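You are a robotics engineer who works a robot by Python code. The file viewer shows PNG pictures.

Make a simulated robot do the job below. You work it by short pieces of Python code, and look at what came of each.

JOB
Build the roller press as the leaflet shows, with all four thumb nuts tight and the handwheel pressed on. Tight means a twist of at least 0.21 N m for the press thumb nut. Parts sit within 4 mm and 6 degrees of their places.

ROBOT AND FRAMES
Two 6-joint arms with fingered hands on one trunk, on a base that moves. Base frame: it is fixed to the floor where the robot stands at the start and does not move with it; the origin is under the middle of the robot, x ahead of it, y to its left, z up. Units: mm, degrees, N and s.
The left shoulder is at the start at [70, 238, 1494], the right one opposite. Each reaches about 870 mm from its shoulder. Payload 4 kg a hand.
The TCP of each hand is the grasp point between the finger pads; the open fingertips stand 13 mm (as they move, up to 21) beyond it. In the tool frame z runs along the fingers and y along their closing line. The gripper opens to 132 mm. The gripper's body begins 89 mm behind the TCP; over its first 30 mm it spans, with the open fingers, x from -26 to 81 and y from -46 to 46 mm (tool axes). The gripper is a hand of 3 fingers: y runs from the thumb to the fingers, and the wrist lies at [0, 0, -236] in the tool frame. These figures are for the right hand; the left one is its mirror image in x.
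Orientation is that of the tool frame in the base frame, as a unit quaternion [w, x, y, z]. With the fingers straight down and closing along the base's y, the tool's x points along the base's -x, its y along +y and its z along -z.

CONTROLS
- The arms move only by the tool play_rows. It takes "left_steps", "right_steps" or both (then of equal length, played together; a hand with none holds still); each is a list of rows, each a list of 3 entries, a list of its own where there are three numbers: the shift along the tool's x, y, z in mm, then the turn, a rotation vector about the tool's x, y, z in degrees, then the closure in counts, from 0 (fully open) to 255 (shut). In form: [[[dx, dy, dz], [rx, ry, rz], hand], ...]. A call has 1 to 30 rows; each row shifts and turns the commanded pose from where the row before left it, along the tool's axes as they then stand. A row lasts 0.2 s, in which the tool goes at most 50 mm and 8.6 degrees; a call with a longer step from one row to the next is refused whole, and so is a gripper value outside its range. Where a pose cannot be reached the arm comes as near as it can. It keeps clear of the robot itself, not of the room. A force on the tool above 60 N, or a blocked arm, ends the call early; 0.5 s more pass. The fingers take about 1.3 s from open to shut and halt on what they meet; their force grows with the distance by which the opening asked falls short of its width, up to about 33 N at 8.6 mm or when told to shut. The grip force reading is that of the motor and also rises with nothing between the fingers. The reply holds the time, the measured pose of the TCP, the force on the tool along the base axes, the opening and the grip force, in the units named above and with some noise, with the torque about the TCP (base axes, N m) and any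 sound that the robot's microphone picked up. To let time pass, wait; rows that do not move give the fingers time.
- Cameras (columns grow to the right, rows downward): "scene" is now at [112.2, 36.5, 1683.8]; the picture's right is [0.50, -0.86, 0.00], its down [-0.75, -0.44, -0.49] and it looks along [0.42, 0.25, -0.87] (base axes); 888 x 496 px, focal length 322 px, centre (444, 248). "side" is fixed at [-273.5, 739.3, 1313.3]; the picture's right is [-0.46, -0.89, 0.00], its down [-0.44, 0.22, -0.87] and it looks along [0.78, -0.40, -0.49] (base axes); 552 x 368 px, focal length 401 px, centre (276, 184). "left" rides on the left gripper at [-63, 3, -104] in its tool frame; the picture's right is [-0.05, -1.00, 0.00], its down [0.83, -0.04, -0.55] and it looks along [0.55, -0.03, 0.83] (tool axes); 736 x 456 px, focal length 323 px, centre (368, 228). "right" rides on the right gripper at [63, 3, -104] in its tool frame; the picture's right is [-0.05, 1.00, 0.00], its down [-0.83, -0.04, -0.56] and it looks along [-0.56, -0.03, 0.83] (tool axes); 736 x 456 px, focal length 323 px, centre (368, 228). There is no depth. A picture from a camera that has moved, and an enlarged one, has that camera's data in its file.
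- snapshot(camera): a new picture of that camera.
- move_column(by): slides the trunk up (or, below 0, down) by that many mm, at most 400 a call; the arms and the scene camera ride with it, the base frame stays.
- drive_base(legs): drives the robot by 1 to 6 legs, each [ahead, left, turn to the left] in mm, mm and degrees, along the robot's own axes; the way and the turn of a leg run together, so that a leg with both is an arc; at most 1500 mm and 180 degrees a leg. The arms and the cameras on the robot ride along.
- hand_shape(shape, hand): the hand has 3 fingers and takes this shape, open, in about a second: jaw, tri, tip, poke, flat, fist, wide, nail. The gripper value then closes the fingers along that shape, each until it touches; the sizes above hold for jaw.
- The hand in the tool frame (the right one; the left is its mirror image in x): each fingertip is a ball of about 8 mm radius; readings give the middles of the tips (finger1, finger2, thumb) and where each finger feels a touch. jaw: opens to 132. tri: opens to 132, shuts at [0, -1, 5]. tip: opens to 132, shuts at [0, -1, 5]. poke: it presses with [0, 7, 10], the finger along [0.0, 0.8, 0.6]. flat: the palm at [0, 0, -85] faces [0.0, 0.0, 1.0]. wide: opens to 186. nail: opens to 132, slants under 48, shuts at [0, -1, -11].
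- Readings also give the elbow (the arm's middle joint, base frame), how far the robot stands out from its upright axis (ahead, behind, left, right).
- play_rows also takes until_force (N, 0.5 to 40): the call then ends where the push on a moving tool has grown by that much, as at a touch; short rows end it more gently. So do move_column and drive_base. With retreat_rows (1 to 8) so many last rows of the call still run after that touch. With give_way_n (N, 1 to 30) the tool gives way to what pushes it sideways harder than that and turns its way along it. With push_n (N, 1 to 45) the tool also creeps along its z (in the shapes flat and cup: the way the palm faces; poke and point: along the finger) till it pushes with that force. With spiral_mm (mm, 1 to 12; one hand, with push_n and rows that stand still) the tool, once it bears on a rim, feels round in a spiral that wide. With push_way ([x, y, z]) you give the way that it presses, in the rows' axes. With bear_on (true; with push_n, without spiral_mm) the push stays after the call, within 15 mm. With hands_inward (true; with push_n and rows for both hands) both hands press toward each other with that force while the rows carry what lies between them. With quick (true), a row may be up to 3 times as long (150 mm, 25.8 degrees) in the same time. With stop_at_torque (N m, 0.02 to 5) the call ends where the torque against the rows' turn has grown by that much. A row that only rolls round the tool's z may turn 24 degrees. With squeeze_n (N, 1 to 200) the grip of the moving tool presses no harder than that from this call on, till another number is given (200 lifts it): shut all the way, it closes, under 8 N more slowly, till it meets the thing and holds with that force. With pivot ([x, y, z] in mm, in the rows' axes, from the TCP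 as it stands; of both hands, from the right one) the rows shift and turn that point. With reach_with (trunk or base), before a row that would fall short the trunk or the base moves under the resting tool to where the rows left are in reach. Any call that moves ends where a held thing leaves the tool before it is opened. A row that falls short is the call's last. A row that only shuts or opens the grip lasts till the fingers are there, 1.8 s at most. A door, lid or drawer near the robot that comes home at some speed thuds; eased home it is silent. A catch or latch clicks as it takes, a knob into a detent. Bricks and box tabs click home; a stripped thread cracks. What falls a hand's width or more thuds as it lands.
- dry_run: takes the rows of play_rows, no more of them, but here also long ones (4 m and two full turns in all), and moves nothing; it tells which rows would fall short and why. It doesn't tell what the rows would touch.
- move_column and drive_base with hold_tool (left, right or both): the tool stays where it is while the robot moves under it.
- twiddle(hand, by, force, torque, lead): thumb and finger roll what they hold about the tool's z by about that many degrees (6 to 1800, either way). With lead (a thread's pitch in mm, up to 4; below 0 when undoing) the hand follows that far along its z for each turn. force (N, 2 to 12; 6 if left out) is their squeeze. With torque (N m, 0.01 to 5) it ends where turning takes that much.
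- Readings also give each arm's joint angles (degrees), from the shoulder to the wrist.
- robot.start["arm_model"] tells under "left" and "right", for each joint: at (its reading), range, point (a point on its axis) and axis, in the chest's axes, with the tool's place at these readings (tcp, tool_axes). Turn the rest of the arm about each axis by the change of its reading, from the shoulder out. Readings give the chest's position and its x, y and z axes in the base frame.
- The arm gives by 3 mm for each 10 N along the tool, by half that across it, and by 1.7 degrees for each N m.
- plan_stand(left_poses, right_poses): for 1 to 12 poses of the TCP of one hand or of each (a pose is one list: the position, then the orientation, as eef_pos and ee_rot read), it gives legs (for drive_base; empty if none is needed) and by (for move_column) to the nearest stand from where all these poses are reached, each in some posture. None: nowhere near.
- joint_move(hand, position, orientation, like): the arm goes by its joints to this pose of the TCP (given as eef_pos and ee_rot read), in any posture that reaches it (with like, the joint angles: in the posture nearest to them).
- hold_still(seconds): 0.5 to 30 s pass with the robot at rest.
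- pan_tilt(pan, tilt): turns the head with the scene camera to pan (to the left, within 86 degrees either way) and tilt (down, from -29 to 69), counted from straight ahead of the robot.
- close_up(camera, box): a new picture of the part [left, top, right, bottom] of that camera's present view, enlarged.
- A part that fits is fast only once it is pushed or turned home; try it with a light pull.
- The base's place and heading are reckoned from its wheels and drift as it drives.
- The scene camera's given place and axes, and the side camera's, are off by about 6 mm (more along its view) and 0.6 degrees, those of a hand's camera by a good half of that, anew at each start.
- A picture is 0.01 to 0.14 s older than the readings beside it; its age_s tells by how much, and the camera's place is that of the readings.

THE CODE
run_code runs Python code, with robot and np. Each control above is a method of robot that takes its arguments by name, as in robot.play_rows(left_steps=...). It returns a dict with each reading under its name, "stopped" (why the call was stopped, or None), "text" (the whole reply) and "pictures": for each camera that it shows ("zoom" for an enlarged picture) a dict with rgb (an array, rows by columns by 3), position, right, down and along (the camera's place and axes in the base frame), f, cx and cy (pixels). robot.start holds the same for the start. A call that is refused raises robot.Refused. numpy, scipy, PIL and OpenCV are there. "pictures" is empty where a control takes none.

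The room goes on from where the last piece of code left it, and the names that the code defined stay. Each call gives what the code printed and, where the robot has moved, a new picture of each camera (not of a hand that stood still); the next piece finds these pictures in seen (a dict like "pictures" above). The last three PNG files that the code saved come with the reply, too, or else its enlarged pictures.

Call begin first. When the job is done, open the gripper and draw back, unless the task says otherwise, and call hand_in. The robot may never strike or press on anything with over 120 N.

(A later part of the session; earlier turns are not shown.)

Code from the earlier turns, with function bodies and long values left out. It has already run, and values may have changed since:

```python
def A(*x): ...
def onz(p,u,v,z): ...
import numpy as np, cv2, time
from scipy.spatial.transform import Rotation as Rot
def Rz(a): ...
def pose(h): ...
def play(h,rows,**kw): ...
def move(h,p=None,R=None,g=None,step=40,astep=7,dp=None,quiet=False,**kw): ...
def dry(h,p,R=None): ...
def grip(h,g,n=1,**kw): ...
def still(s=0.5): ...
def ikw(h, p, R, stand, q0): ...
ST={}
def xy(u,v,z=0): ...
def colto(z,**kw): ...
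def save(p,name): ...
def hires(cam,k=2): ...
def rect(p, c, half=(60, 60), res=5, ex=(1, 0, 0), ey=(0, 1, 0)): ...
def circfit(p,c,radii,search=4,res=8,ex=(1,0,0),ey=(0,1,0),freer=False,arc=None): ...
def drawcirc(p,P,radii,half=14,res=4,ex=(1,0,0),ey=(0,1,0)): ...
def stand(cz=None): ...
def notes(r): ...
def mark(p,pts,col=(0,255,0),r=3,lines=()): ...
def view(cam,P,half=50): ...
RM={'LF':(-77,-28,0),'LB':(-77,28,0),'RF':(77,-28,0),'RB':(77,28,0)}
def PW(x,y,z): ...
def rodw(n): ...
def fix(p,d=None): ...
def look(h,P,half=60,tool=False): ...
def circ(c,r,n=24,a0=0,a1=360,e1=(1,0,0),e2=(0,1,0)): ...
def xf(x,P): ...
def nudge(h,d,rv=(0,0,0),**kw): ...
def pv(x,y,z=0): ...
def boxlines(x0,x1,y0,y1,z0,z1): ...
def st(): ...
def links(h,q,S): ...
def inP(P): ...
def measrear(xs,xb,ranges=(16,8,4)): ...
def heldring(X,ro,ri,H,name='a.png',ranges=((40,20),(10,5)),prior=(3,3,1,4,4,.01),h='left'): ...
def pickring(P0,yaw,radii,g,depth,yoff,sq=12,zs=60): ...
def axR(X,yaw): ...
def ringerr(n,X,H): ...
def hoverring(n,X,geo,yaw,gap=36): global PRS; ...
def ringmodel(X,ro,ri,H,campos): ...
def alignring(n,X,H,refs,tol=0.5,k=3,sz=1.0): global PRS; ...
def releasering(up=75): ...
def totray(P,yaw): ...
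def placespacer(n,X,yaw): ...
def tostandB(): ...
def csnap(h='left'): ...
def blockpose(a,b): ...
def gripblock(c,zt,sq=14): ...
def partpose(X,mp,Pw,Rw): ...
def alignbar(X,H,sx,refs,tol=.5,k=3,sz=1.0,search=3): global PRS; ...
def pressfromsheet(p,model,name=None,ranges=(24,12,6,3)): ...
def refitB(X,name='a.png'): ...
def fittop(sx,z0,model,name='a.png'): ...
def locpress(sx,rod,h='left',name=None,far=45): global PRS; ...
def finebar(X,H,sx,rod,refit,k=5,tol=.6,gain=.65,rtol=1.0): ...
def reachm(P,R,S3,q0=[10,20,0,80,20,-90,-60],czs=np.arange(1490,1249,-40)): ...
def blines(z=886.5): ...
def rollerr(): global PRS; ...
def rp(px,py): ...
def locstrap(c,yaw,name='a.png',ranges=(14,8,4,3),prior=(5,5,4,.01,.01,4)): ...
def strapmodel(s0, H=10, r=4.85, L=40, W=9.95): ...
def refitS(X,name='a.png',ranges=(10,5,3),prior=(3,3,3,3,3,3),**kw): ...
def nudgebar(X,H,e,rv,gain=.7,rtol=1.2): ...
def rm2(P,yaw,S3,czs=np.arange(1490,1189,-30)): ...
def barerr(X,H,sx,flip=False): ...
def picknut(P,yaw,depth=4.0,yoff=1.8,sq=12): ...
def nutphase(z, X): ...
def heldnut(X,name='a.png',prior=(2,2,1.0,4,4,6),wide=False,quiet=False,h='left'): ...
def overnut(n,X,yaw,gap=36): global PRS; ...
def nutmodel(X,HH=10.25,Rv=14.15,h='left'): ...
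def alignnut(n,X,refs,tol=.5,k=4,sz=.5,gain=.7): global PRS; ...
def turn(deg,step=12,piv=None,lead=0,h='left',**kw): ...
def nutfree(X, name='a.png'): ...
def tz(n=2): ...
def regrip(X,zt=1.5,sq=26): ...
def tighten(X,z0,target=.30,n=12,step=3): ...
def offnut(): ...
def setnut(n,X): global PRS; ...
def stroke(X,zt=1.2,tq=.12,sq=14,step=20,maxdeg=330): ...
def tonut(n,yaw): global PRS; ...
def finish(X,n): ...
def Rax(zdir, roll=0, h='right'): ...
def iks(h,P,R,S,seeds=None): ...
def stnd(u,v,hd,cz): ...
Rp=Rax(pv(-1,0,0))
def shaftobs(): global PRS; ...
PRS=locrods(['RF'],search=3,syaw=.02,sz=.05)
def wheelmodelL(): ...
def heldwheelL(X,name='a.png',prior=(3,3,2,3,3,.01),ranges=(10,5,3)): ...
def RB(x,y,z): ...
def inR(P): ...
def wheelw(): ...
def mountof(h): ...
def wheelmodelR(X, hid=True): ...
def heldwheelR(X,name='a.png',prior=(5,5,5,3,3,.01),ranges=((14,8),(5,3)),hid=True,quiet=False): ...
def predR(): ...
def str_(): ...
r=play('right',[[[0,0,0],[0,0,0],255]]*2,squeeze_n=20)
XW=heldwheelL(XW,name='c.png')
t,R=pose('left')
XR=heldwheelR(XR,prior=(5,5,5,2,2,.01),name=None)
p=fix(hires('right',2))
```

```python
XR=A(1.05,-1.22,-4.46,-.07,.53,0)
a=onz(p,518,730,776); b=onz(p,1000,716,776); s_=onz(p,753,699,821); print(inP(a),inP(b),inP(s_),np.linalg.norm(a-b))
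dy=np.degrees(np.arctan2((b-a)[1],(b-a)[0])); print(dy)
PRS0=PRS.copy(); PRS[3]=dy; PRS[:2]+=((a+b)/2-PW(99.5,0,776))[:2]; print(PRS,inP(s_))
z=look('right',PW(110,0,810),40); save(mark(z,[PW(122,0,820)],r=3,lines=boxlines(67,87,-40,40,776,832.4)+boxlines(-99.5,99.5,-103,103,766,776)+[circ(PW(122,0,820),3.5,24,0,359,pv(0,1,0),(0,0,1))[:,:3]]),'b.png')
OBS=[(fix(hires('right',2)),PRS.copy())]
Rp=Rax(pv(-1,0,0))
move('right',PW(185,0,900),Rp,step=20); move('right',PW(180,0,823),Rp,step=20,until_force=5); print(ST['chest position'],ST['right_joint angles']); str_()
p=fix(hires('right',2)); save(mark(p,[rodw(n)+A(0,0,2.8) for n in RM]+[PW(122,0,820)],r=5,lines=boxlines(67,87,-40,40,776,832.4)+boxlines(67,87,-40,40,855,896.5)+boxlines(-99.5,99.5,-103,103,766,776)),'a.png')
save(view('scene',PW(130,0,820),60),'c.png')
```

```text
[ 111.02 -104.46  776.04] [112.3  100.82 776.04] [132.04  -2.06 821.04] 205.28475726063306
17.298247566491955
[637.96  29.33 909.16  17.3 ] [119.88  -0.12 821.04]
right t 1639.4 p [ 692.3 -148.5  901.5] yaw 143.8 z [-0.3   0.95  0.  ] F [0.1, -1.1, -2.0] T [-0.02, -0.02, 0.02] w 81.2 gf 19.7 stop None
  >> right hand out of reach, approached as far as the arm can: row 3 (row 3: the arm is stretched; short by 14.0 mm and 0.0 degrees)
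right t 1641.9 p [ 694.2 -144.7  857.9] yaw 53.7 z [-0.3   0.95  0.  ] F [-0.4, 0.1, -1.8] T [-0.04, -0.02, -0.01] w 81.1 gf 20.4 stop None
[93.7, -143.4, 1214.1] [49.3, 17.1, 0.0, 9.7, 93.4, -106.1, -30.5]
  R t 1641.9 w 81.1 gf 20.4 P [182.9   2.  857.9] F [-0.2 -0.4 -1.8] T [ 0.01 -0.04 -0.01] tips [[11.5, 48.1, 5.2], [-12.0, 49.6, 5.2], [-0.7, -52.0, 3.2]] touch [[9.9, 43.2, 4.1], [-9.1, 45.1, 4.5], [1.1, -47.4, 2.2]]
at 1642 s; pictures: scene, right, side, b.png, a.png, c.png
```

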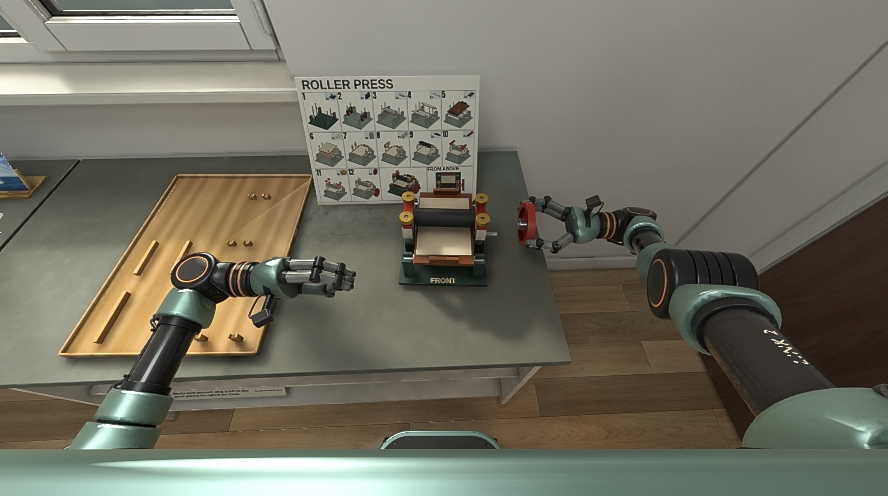

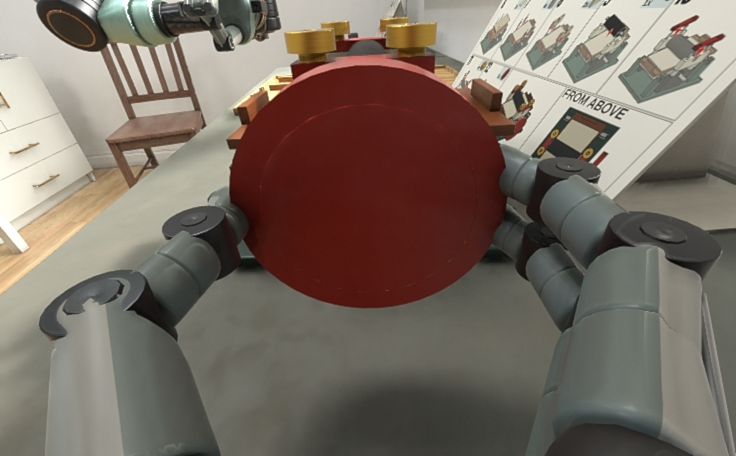

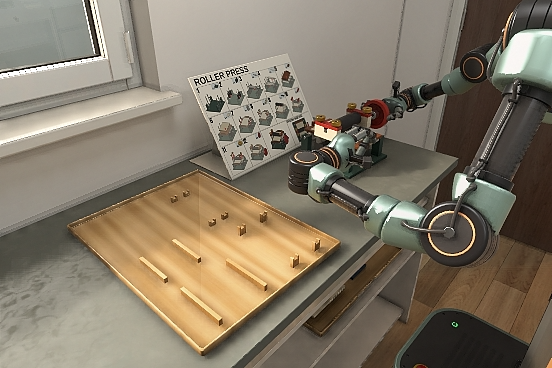

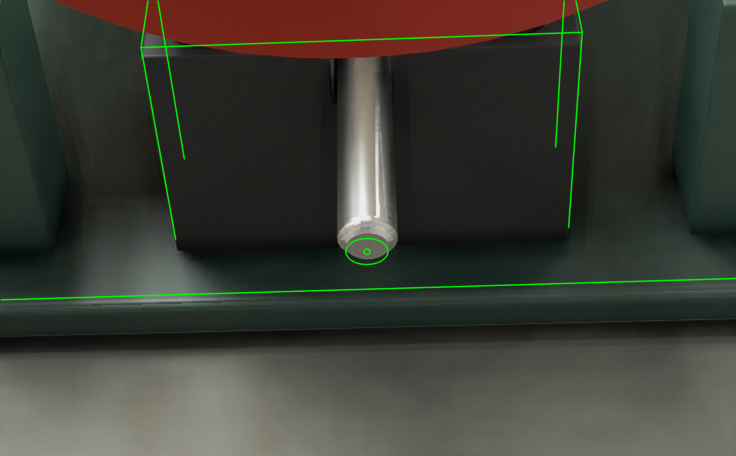

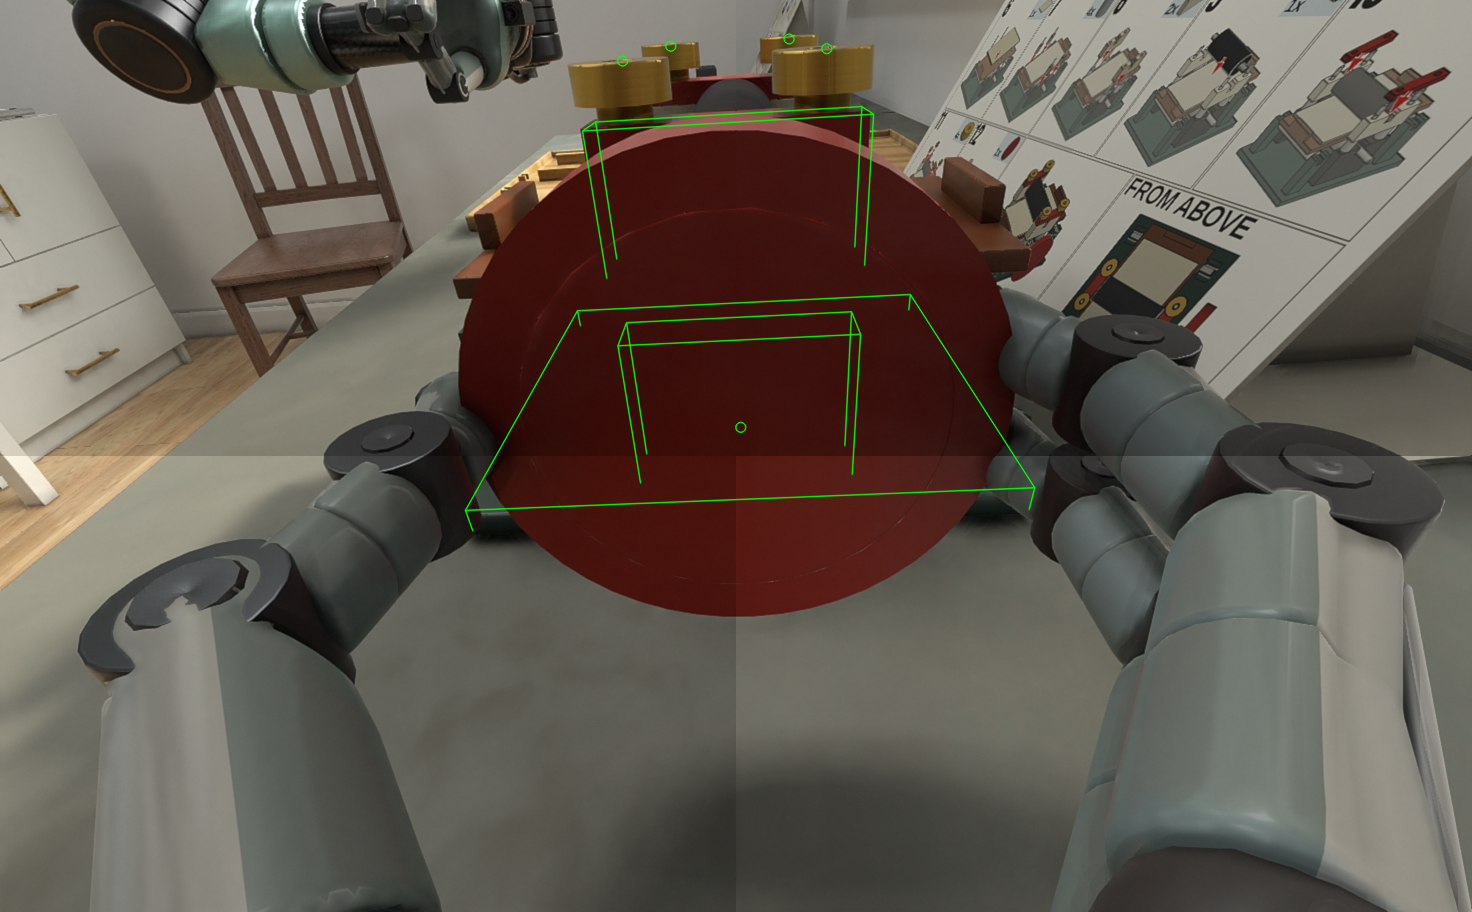

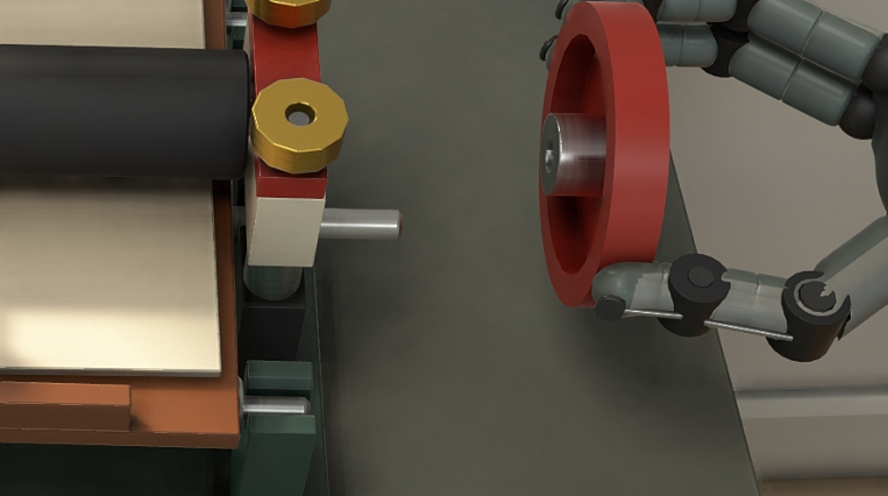

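```python
def Rbr(pitch,roll=90): return Rax(pv(np.cos(np.radians(pitch)),0,0)+A(0,0,-np.sin(np.radians(pitch))),roll,'left')
for cz in(1160,1130,1100,1070):
    out=[]
    for x in(180,125):
        q,e=ikw('right',PW(x,0,822),Rp,stand(cz),[25,10,0,64,99,-91,0]); L=links('right',q,stand(cz)); out.append((q.round(0).tolist(),round(e),inR(L[3]).round(0).tolist()))
    q,e=ikw('left',PW(-100,0,812),Rbr(22),stand(cz),[25,10,0,64,70,-91,-90]); L=links('left',q,stand(cz)); out.append(('L',q.round(0).tolist(),round(e),[inR(L[i]).round(0).tolist() for i in(3,4,5,6)]))
    q,e=ikw('left',*pose('left'),stand(cz),ST['left_joint angles']); L=links('left',q,stand(cz)); out.append(('Lnow',q.round(0).tolist(),round(e),[inR(L[i]).round(0).tolist() for i in(3,4)]))
    print(cz); [print('   ',o) for o in out]
print(inR(xy(337,-422,760)),inR(xy(335,100,760)),ST['stands out'])
```

```text
1160
    ([39.0, 18.0, 0.0, 32.0, 100.0, -104.0, -18.0], 0, [287.0, -337.0, 943.0])
    ([34.0, 13.0, 0.0, 42.0, 99.0, -99.0, -13.0], 0, [272.0, -311.0, 919.0])
    ('L', [32.0, 9.0, 0.0, 62.0, 76.0, -96.0, -88.0], 0, [[263.0, 285.0, 908.0], [365.0, 297.0, 885.0], [578.0, 313.0, 900.0], [578.0, 262.0, 880.0]])
    ('Lnow', [-5.0, 38.0, 0.0, 107.0, 127.0, -80.0, -82.0], 0, [[77.0, 434.0, 908.0], [182.0, 434.0, 899.0]])
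1130
    ([35.0, 19.0, 0.0, 44.0, 103.0, -103.0, -9.0], 0, [270.0, -343.0, 900.0])
    ([32.0, 14.0, 0.0, 51.0, 101.0, -98.0, -6.0], 0, [261.0, -315.0, 882.0])
    ('L', [32.0, 9.0, 0.0, 67.0, 77.0, -98.0, -83.0], 0, [[263.0, 288.0, 879.0], [367.0, 299.0, 866.0], [578.0, 313.0, 900.0], [578.0, 262.0, 880.0]])
    ('Lnow', [-5.0, 42.0, 0.0, 111.0, 130.0, -76.0, -79.0], 0, [[81.0, 451.0, 892.0], [186.0, 446.0, 889.0]])
1100
    ([33.0, 20.0, 0.0, 52.0, 106.0, -101.0, -3.0], 0, [262.0, -348.0, 866.0])
    ([31.0, 15.0, 0.0, 58.0, 102.0, -97.0, 0.0], 0, [256.0, -320.0, 850.0])
    ('L', [33.0, 10.0, 0.0, 71.0, 78.0, -99.0, -78.0], 0, [[266.0, 290.0, 852.0], [371.0, 301.0, 848.0], [578.0, 313.0, 900.0], [578.0, 262.0, 880.0]])
    ('Lnow', [-3.0, 46.0, 0.0, 114.0, 134.0, -73.0, -76.0], 0, [[86.0, 468.0, 878.0], [191.0, 458.0, 881.0]])
1070
    ([33.0, 21.0, 0.0, 58.0, 108.0, -100.0, 3.0], 0, [258.0, -354.0, 835.0])
    ([31.0, 15.0, 0.0, 64.0, 104.0, -96.0, 6.0], 0, [254.0, -324.0, 820.0])
    ('L', [34.0, 10.0, 0.0, 75.0, 79.0, -100.0, -74.0], 0, [[271.0, 293.0, 826.0], [376.0, 303.0, 831.0], [578.0, 313.0, 900.0], [578.0, 262.0, 880.0]])
    ('Lnow', [-2.0, 51.0, 0.0, 117.0, 138.0, -70.0, -74.0], 0, [[93.0, 484.0, 867.0], [197.0, 469.0, 875.0]])
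[ 317.54 -237.94  760.  ] [287.31 283.19 760.  ] [644.0, 266.0, 476.0, 467.0]
at 1642 s; pictures: none, as the robot has not moved
```

```python
move('right',PW(180,0,875),Rp,step=15); colto(1145,hold_tool='both')
def wheeltool(gap,dy=0,dz=0,zs=820.5):
    Rb=Rot.from_rotvec(np.radians([XR[3],XR[4],0])).as_matrix(); Rt=Rp@Rb.T
    return PW(122+gap,dy,zs+dz)-Rt@xf(XR,A(0,0,24)),Rt
T,Rt=wheeltool(30); move('right',T,Rt,step=12,until_force=5); T,Rt=wheeltool(18); move('right',T,Rt,step=6,until_force=3)
print(ST['chest position'],ST['right_joint angles']); str_()
p=fix(hires('right',2)); save(mark(p,[rodw(n)+A(0,0,2.8) for n in RM]+[PW(122,0,820)],r=5,lines=boxlines(67,87,-40,40,855,896.5)),'a.png')
save(view('scene',PW(130,0,820),50),'c.png')
```

```text
right t 1642.7 p [ 690.3 -140.8  873.7] yaw -81.4 z [-0.3   0.95 -0.  ] F [0.1, 0.5, -1.8] T [0.01, 0.02, -0.01] w 81.1 gf 19.8 stop None
right t 1647.0 p [ 690.2 -133.4  817.1] yaw -86.5 z [-0.3   0.95 -0.01] F [-0.3, -0.5, -2.6] T [0.04, 0.04, -0.05] w 81.1 gf 19.7 stop None
right t 1647.9 p [ 683.9 -122.8  822.3] yaw -81.3 z [-0.3   0.95 -0.01] F [-0.5, -0.2, -2.6] T [-0.01, -0.02, -0.01] w 81.1 gf 20.0 stop None
[94.8, -143.9, 1148.5] [34.5, 16.7, 0.0, 43.5, 101.3, -101.1, -10.8]
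  R t 1647.9 w 81.1 gf 20.0 P [158.9  -1.4 822.3] F [ 0.  -0.5 -2.6] T [ 0.02 -0.02 -0.01] tips [[11.5, 48.1, 5.2], [-12.0, 49.6, 5.2], [-0.7, -52.0, 3.2]] touch [[10.8, 42.5, 4.6], [-8.8, 45.6, 5.4], [2.1, -46.5, 1.5]]
at 1648 s; pictures: scene, right, side, a.png, c.png
```

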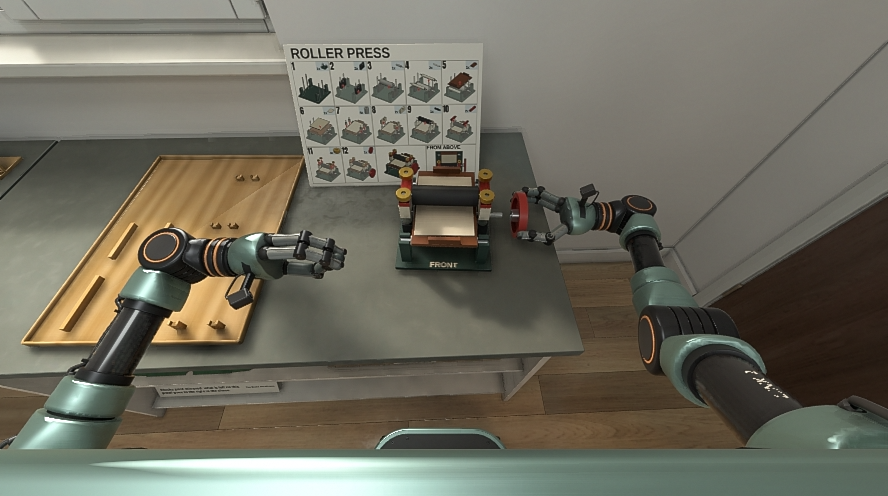

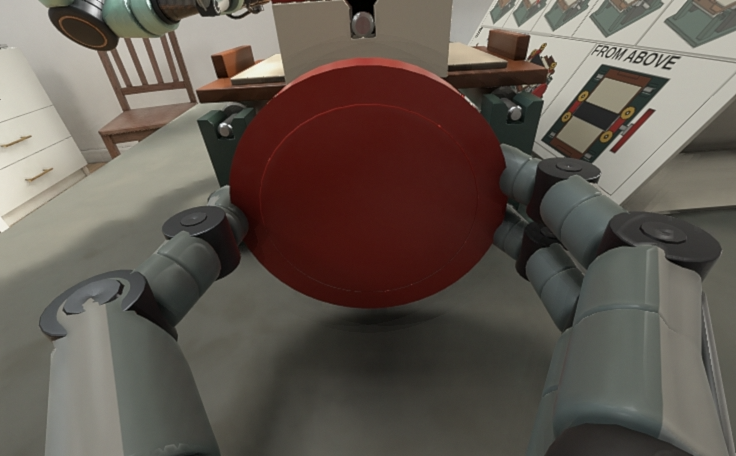

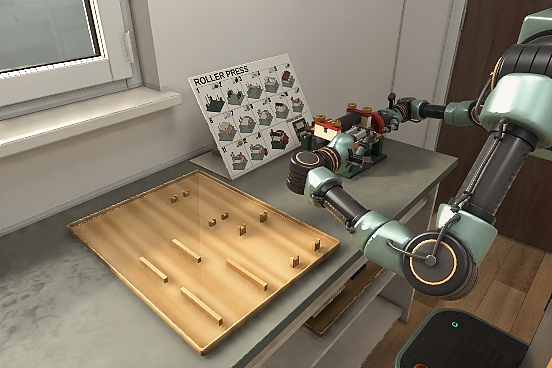

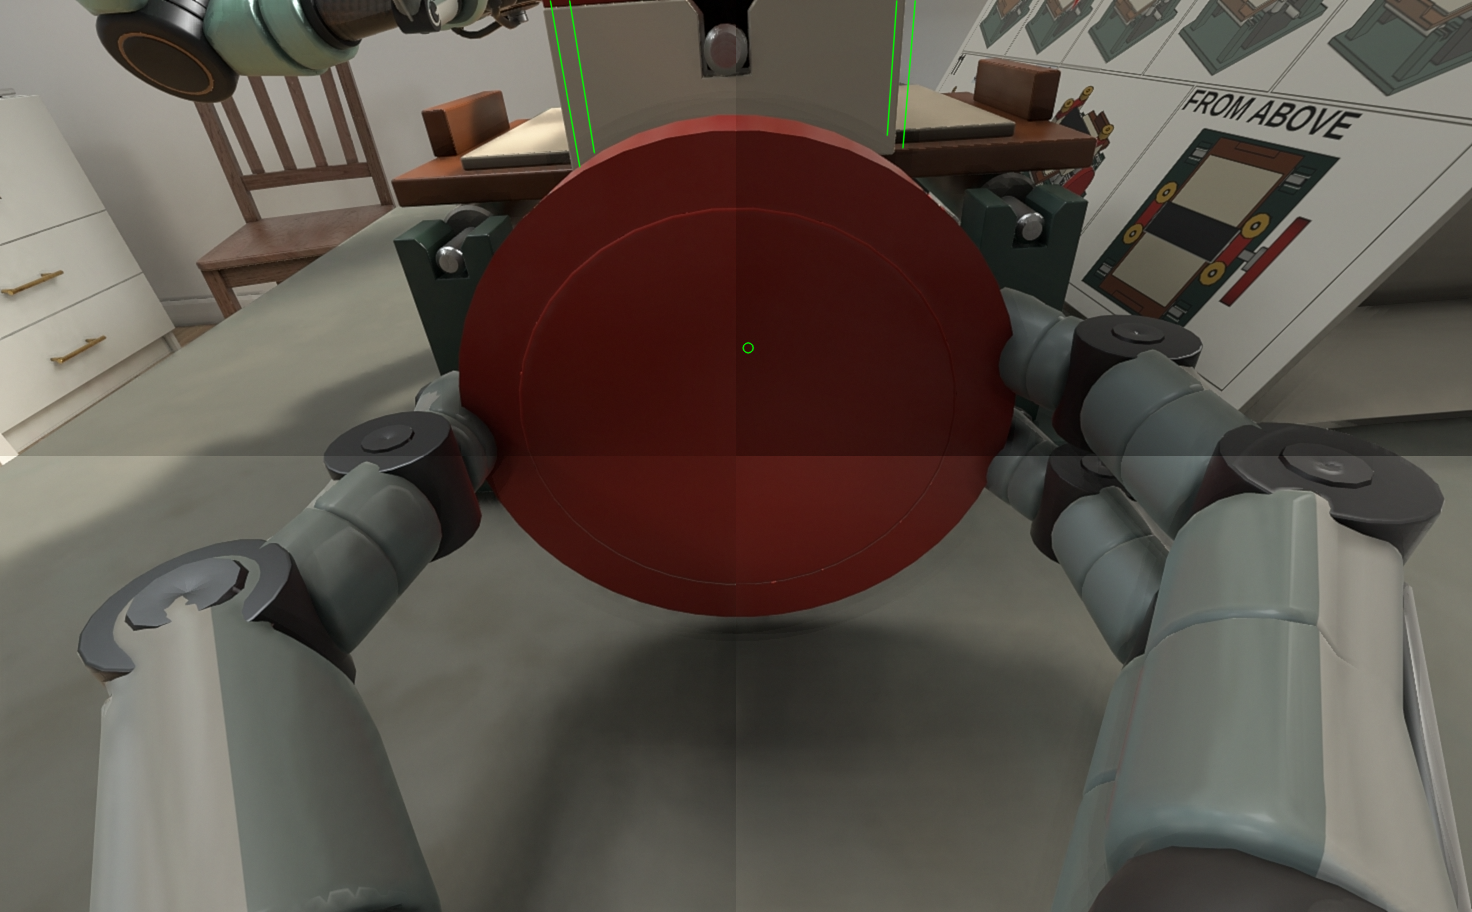

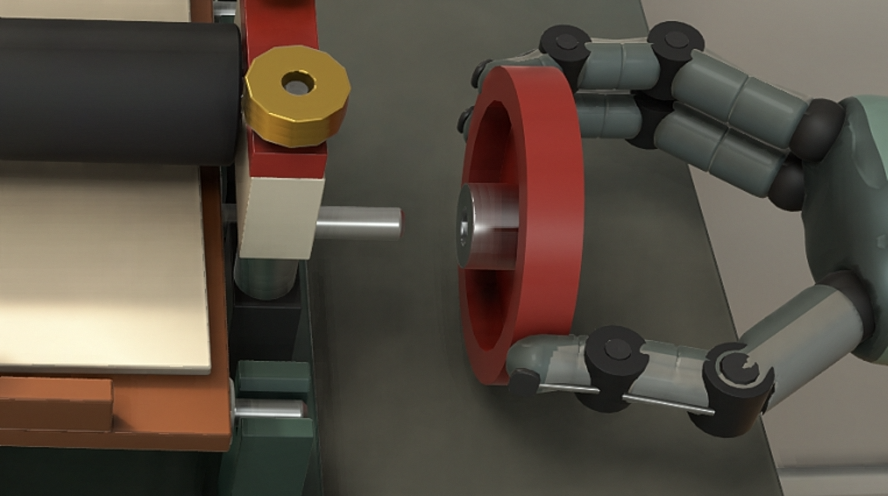

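```python
def onpx(p,u,v,x):
    # pixel onto the press plane x=const, in press coordinates
    d=p['along']+p['right']*(u-p['cx'])/p['f']+p['down']*(v-p['cy'])/p['f']; o=inP(p['position']); d=Rz(PRS[3]-90).T@d
    return o+d*(x-o[0])/d[0]
def endfit(P0,r,search=3.5):
    z=look('right',PW(*P0),12); P,rr,s_=circfit(z,PW(*P0),r,search=search,res=12,ex=pv(0,1,0),ey=(0,0,1)); return inP(P),drawcirc(z,P,rr,10,12,ex=pv(0,1,0),ey=(0,0,1))
p=fix(hires('right',2))
g=[onpx(p,450,260,87.5),onpx(p,1030,226,87.5),onpx(p,726,48,87.5)]; print(np.round(g,1))
res=[endfit(g[0],[2.6,3.9],1.5),endfit(g[1],[2.6,3.9],1.5),endfit(g[2],[3.5,4.9],1.5)]; print([r_[0].round(2) for r_ in res]); save(np.hstack([r_[1] for r_ in res]),'b.png')
XRn=heldwheelR(XR,prior=(1,1,1,1,1,.01),ranges=((4,3),),name='a.png')
t,R=pose('right'); print('hub',inP(t+R@xf(XR,A(0,0,24))),'axis',Rz(PRS[3]-90).T@R@Rot.from_rotvec(np.radians(XR[3:6])).as_matrix()[:,2])
def sceneoff(name='c.png'):
    t,R=pose('right'); hub=inP(t+R@xf(XR,A(0,0,24)))
    z=view('scene',PW(125,0,820),30); o=inP(z['position']); d=A(0,0,820)-o; d[0]=0; d/=np.linalg.norm(d); up=A(0,-d[2],d[1])
    Rp_=Rz(PRS[3]-90); im=rect(z,PW(125,0,820),(40,25),14,ex=pv(1,0,0),ey=Rp_@up); save(im,name); print('up dir',up.round(2)); return im
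im=sceneoff()
```

```text
[[ 87.5 -79.2 834. ]
 [ 87.5  74.6 834.6]
 [ 87.5  -2.  878.1]]
[array([ 87.5 , -79.77, 833.08]), array([ 87.5 ,  75.47, 833.49]), array([ 87.5 ,  -2.11, 877.65])]
fit [ 0.99 -0.98 -4.81 -0.07  0.7  -0.  ] med res 0.05 68
hub [139.36  -2.59 823.42] axis [-1. -0. -0.]
up dir [0.   0.76 0.65]
at 1648 s; pictures: b.png, a.png, c.png
```

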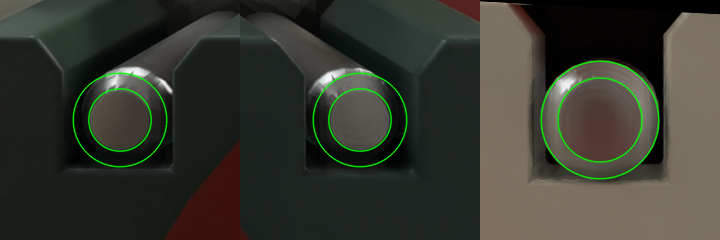

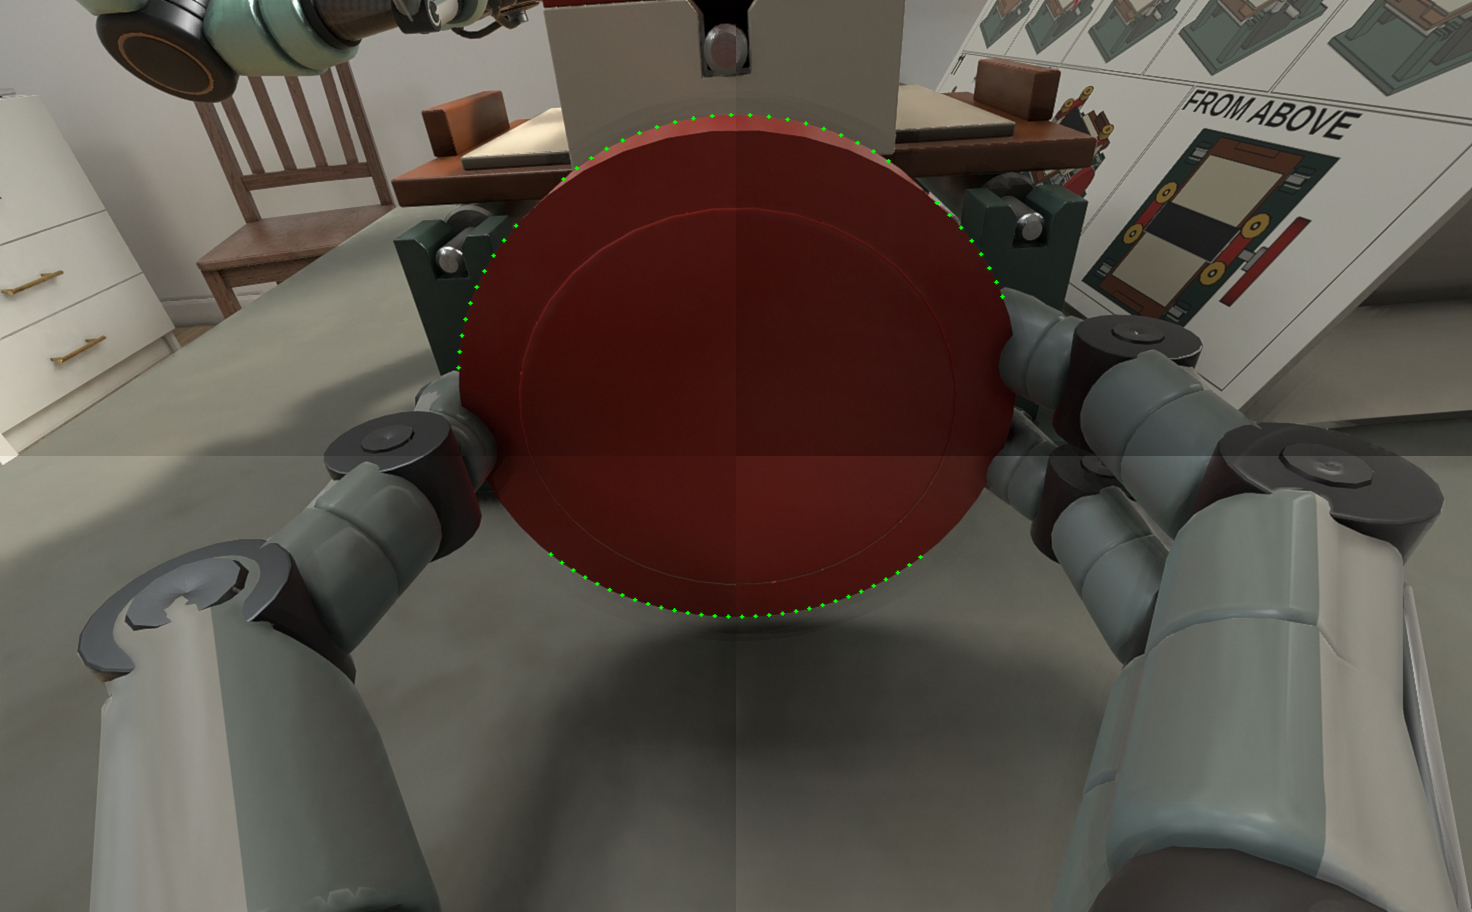

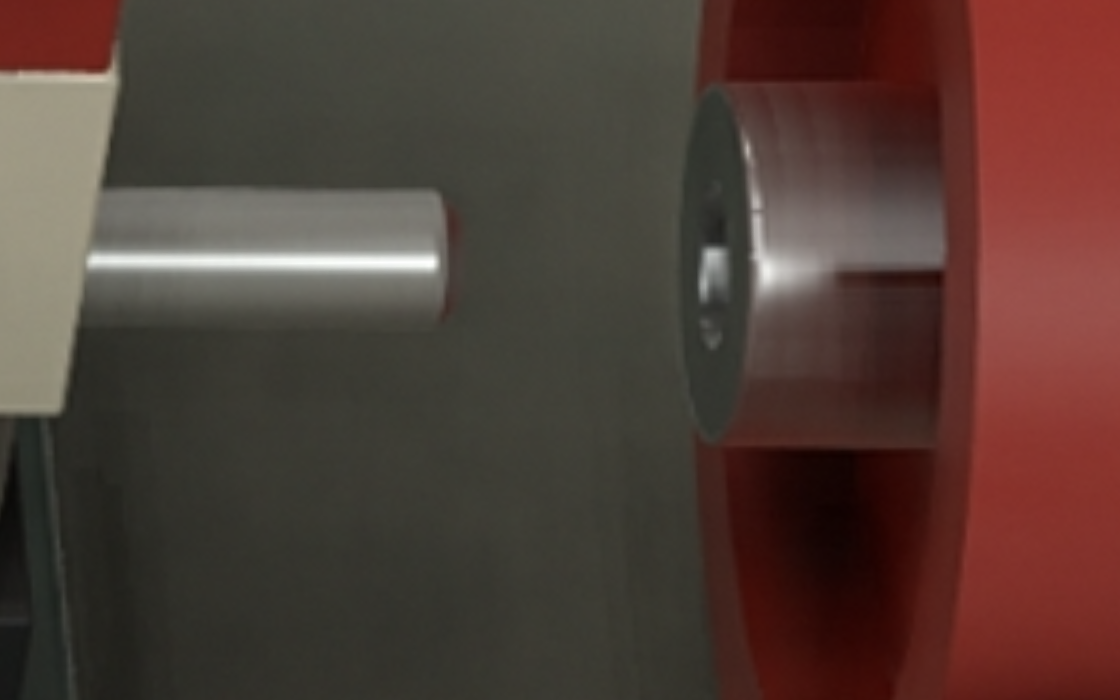

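```python
def wheelerr():
    global PRS,XR
    a=[endfit(A(87.5,-77.6,832.2),[2.6,3.9],3.2),endfit(A(87.5,77.6,832.4),[2.6,3.9],3.2)]
    P=np.array([x[0] for x in a]); save(np.hstack([x[1] for x in a]),'b.png')
    print('  idle ends',P.round(2)); d=A(0,P[:,1].mean(),P[:,2].mean()-832.2); PRS[:3]+=pv(*d)
    Xn=heldwheelR(XR,prior=(1,1,1,1,1,.01),ranges=((4,3),),name=None,quiet=True); print('  wheel',Xn.round(2))
    t,R=pose('right'); hub=inP(t+R@xf(Xn,A(0,0,24))); print('  hub',hub.round(2),'axis',(Rz(PRS[3]-90).T@R@Rot.from_rotvec(np.radians(Xn[3:6])).as_matrix()[:,2]).round(3)); XR=Xn
    return hub
PRS[:3]+=pv(0,-2.15,1.1)
hub=wheelerr()
t,R=pose('right'); move('right',t+pv(-13,0,0),R,step=4,until_force=3); hub=wheelerr(); im=sceneoff(); str_()
```

```text
idle ends [[ 87.5  -77.65 831.99]
 [ 87.5   77.61 832.41]]
  wheel [ 0.99 -0.97 -4.82 -0.07  0.71 -0.  ]
  hub [139.72  -0.17 822.34] axis [-1. -0.  0.]
right t 1649.6 p [ 681.  -110.7  819.6] yaw -81.4 z [-0.3   0.95 -0.01] F [-0.6, 0.0, -1.7] T [-0.01, -0.01, 0.02] w 81.1 gf 20.5 stop None
  idle ends [[ 87.5  -76.83 830.79]
 [ 87.5   78.64 831.28]]
  wheel [ 1.01 -0.95 -4.9  -0.09  0.72 -0.  ]
  hub [127.38  -0.17 820.83] axis [-1.  0.  0.]
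up dir [0.   0.76 0.65]
  R t 1649.6 w 81.1 gf 20.5 P [146.5   0.7 819.7] F [-0.2 -0.6 -1.7] T [ 0.01 -0.01  0.02] tips [[11.5, 48.1, 5.2], [-12.0, 49.6, 5.2], [-0.7, -52.0, 3.2]] touch [[9.8, 43.3, 5.2], [-8.8, 44.5, 4.7], [1.6, -46.2, 1.7]]
at 1650 s; pictures: scene, right, side, b.png, c.png
```

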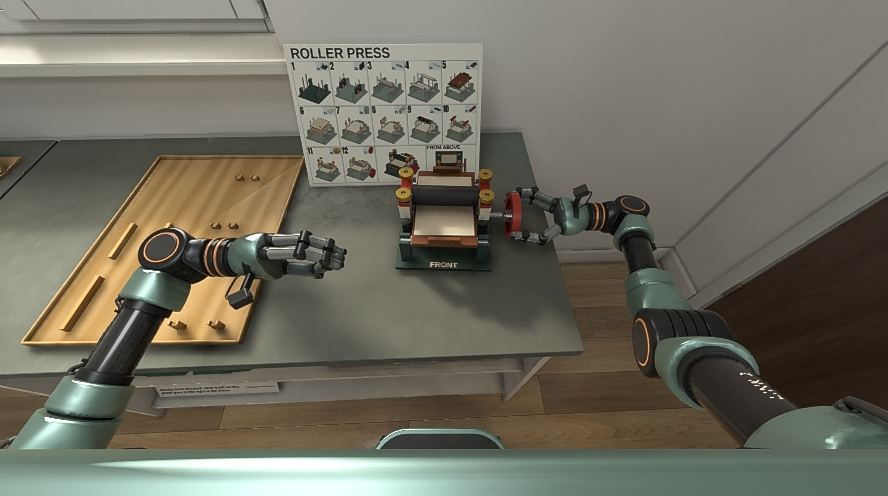

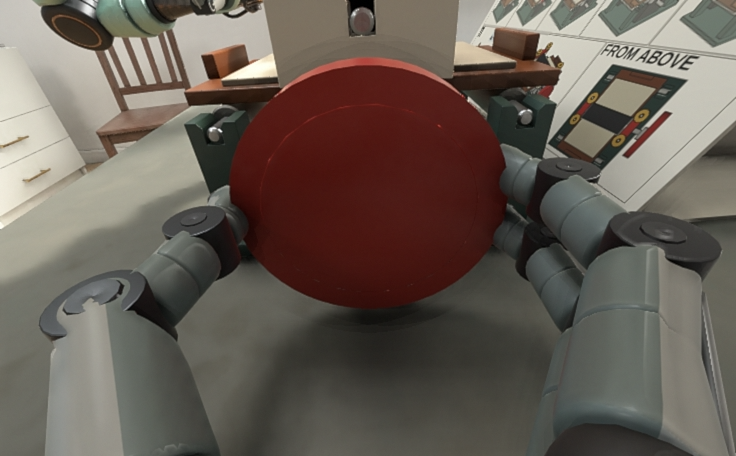

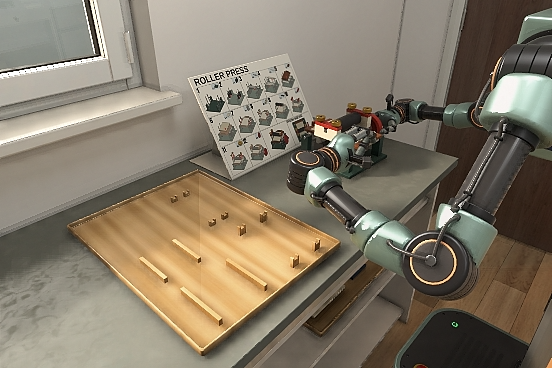

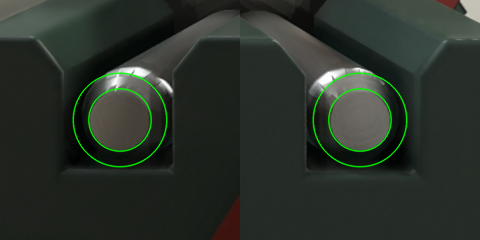

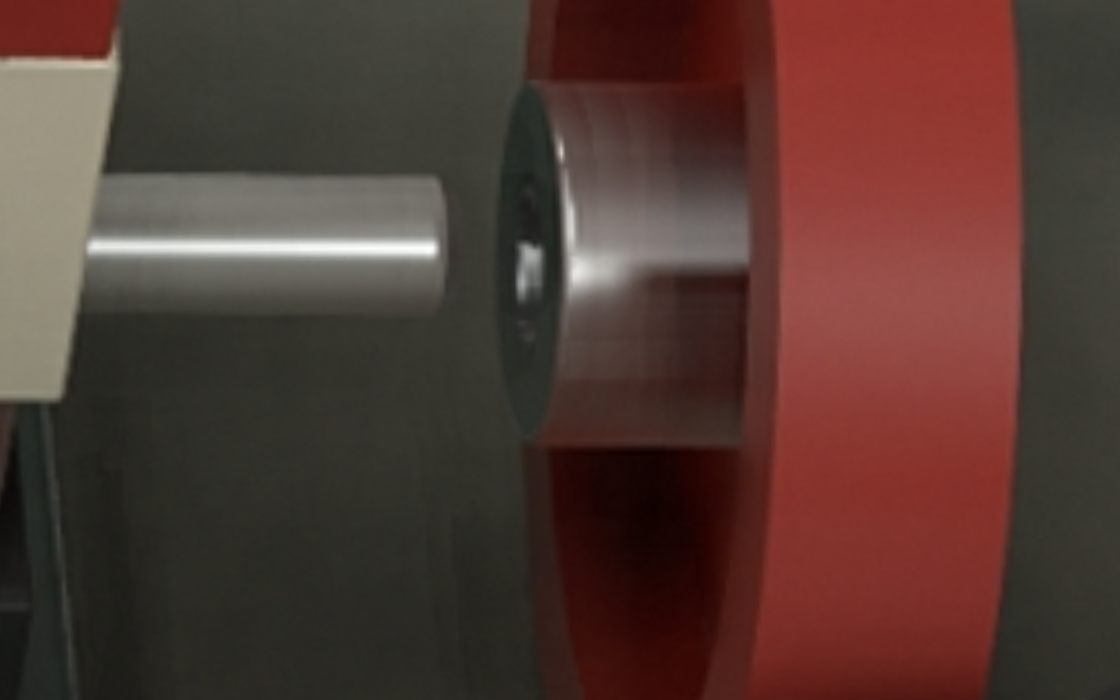

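```python
Rb=Rbr(22)
print(dry('left',PW(-150,0,850),Rb))
move('left',PW(-160,-10,880),Rb,step=30,astep=5,quiet=True); move('left',PW(-128,0,822),Rb,step=12,until_force=4); st(); print(ST['left_joint angles'],ST['chest position'])
p=fix(hires('left',2)); save(mark(p,[PW(-88,0,822)],r=5,lines=boxlines(-67,-87,-40,40,776,832.4)+boxlines(-99.5,99.5,-103,103,766,776)),'a.png'); save(view('scene',PW(-110,0,820),70),'b.png')
```

```text
every row is in reach
left fingertips at the last pose, as now bent (base frame): [[581.0, 168.0, 849.0], [604.0, 174.0, 848.0], [592.0, 173.0, 850.0]]
left t 1654.6 p [596.7 151.8 820. ] yaw -162.4 z [ 0.28 -0.88 -0.38] F [0.0, 0.5, 0.7] T [-0.01, -0.02, -0.01] w 0.0 gf 29.9 stop None
  t 1654.6 w 0.0 gf 29.9 z 820.0 F [0.0, 0.5, 0.7] tips [[-12.3, -0.9, 2.0], [12.4, -0.7, 2.7], [-0.4, -0.7, -0.7]] touch None
[31.2, 12.7, 0.0, 66.3, 79.7, -98.2, -84.9] [95.0, -143.3, 1148.0]
at 1655 s; pictures: scene, left, side, a.png, b.png
```

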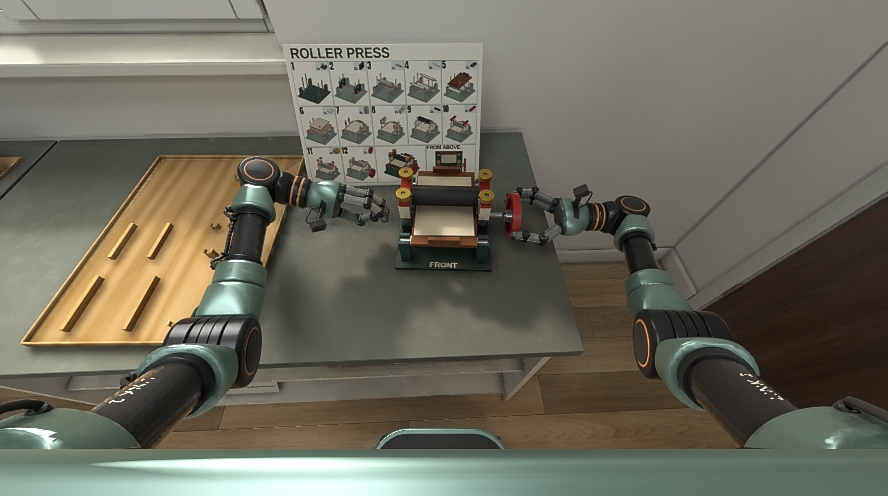

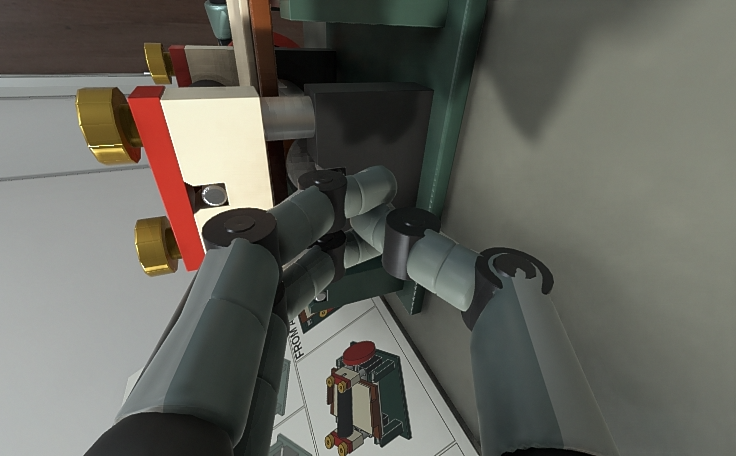

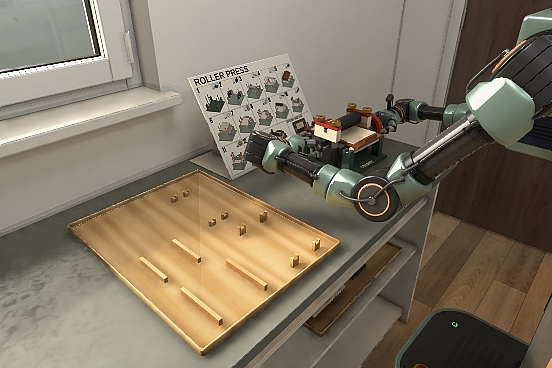

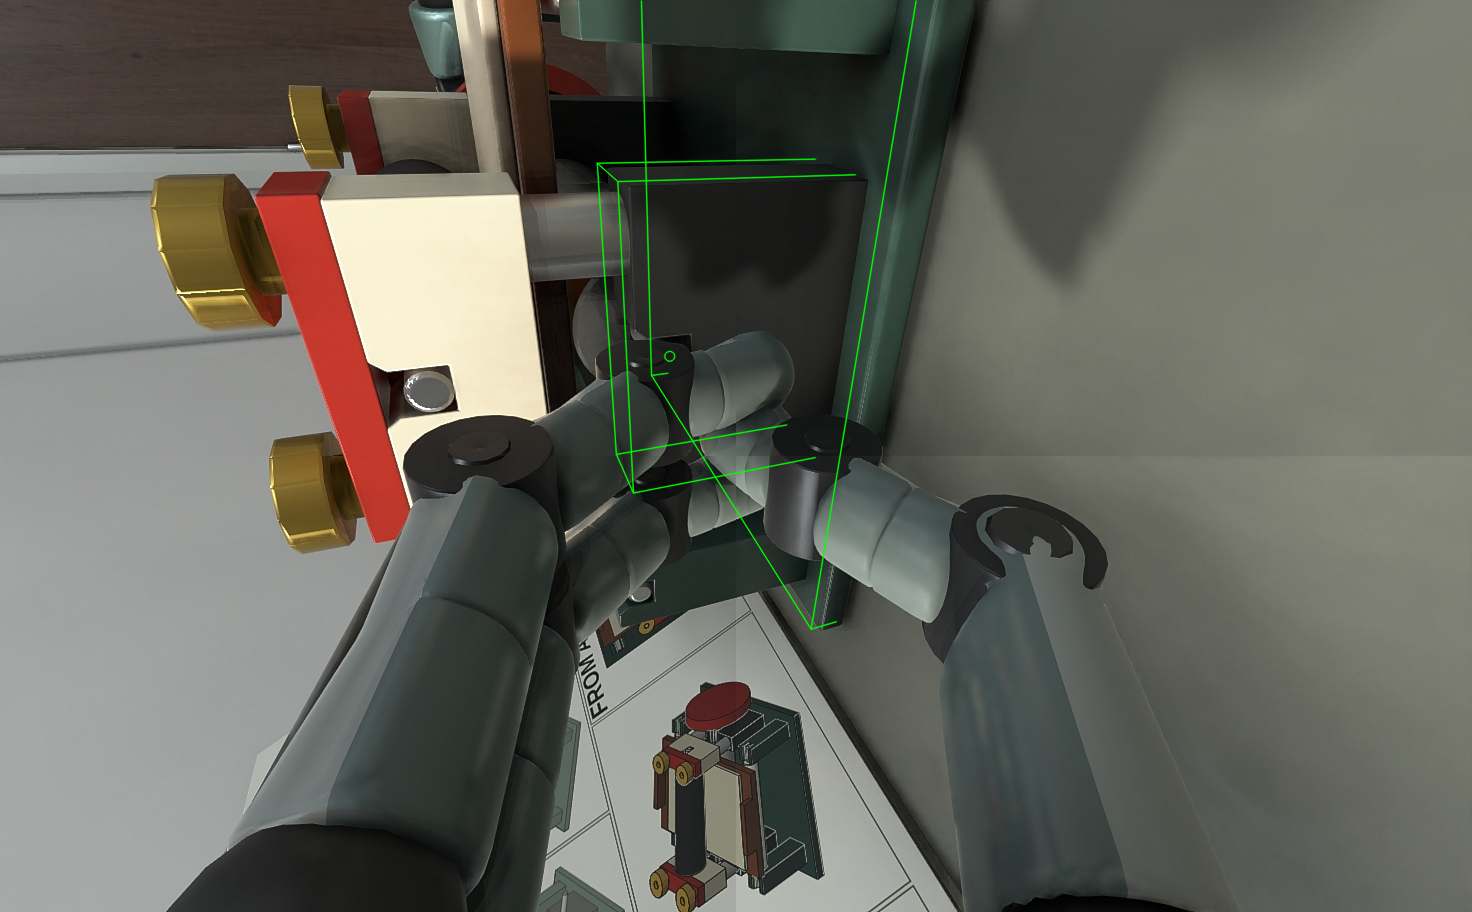

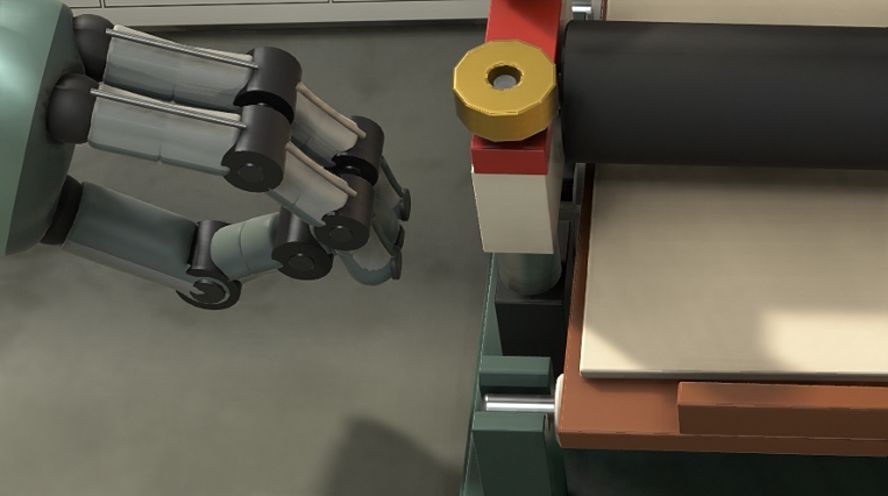

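```python
r=move('left',PW(-93,0,817),Rb,step=3,until_force=2.5); st(); print(inP(pose('left')[0]))
hub=wheelerr()
for i in range(3):
    e=A(0,.2,822.3)-hub; e[0]=0
    if np.linalg.norm(e)<.6: break
    nudge('right',pv(*e)*.75); hub=wheelerr()
im=sceneoff(); str_()
```

```text
>> stopped in row 13 (left hand): the force on the tool changed by as much as was asked; the commanded pose now lies on the row's line, as far along as the tool got
left t 1657.8 p [607.5 121.3 817. ] yaw -162.4 z [ 0.28 -0.88 -0.38] F [-0.8, 1.2, -0.6] T [0.03, 0.0, -0.02] w 0.0 gf 11.1 stop stopped in row 13 (left hand): the force on the tool changed by as much as was asked; the commanded pose now lies on the row's line, as far along as the tool got
  t 1657.8 w 0.0 gf 11.1 z 817.0 F [-0.8, 1.2, -0.6] tips [[-13.4, -0.7, 3.0], [12.4, -0.7, 2.7], [0.0, -1.3, 1.3]] touch None
[-96.87  -0.47 817.11]
  idle ends [[ 87.5  -77.8  831.87]
 [ 87.5   77.43 832.3 ]]
  wheel [ 1.2  -1.66 -4.94 -0.08  0.21 -0.  ]
  hub [127.46  -0.94 820.81] axis [-1.    0.   -0.01]
  idle ends [[ 87.5  -77.55 832.21]
 [ 87.5   77.71 832.72]]
  wheel [ 1.25 -1.76 -4.87 -0.14  0.02  0.  ]
  hub [127.38  -0.54 821.01] axis [-1.   -0.   -0.01]
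  idle ends [[ 87.5  -76.91 833.19]
 [ 87.5   77.22 833.57]]
  wheel [ 1.27 -1.79 -4.87 -0.18  0.01  0.  ]
  hub [126.13   0.03 822.44] axis [-1.    0.   -0.01]
up dir [0.   0.76 0.65]
  R t 1659.4 w 79.8 gf 20.0 P [145.3   1.8 821.4] F [ 0.1  0.2 -1.8] T [ 0.   -0.02  0.  ] tips [[12.1, 46.9, 5.0], [-11.4, 49.7, 4.2], [-0.7, -52.0, 3.2]] touch [[9.8, 41.5, 4.8], [-9.5, 45.1, 4.4], [1.1, -46.9, 3.7]]
at 1659 s; pictures: scene, left, side, b.png, c.png
```

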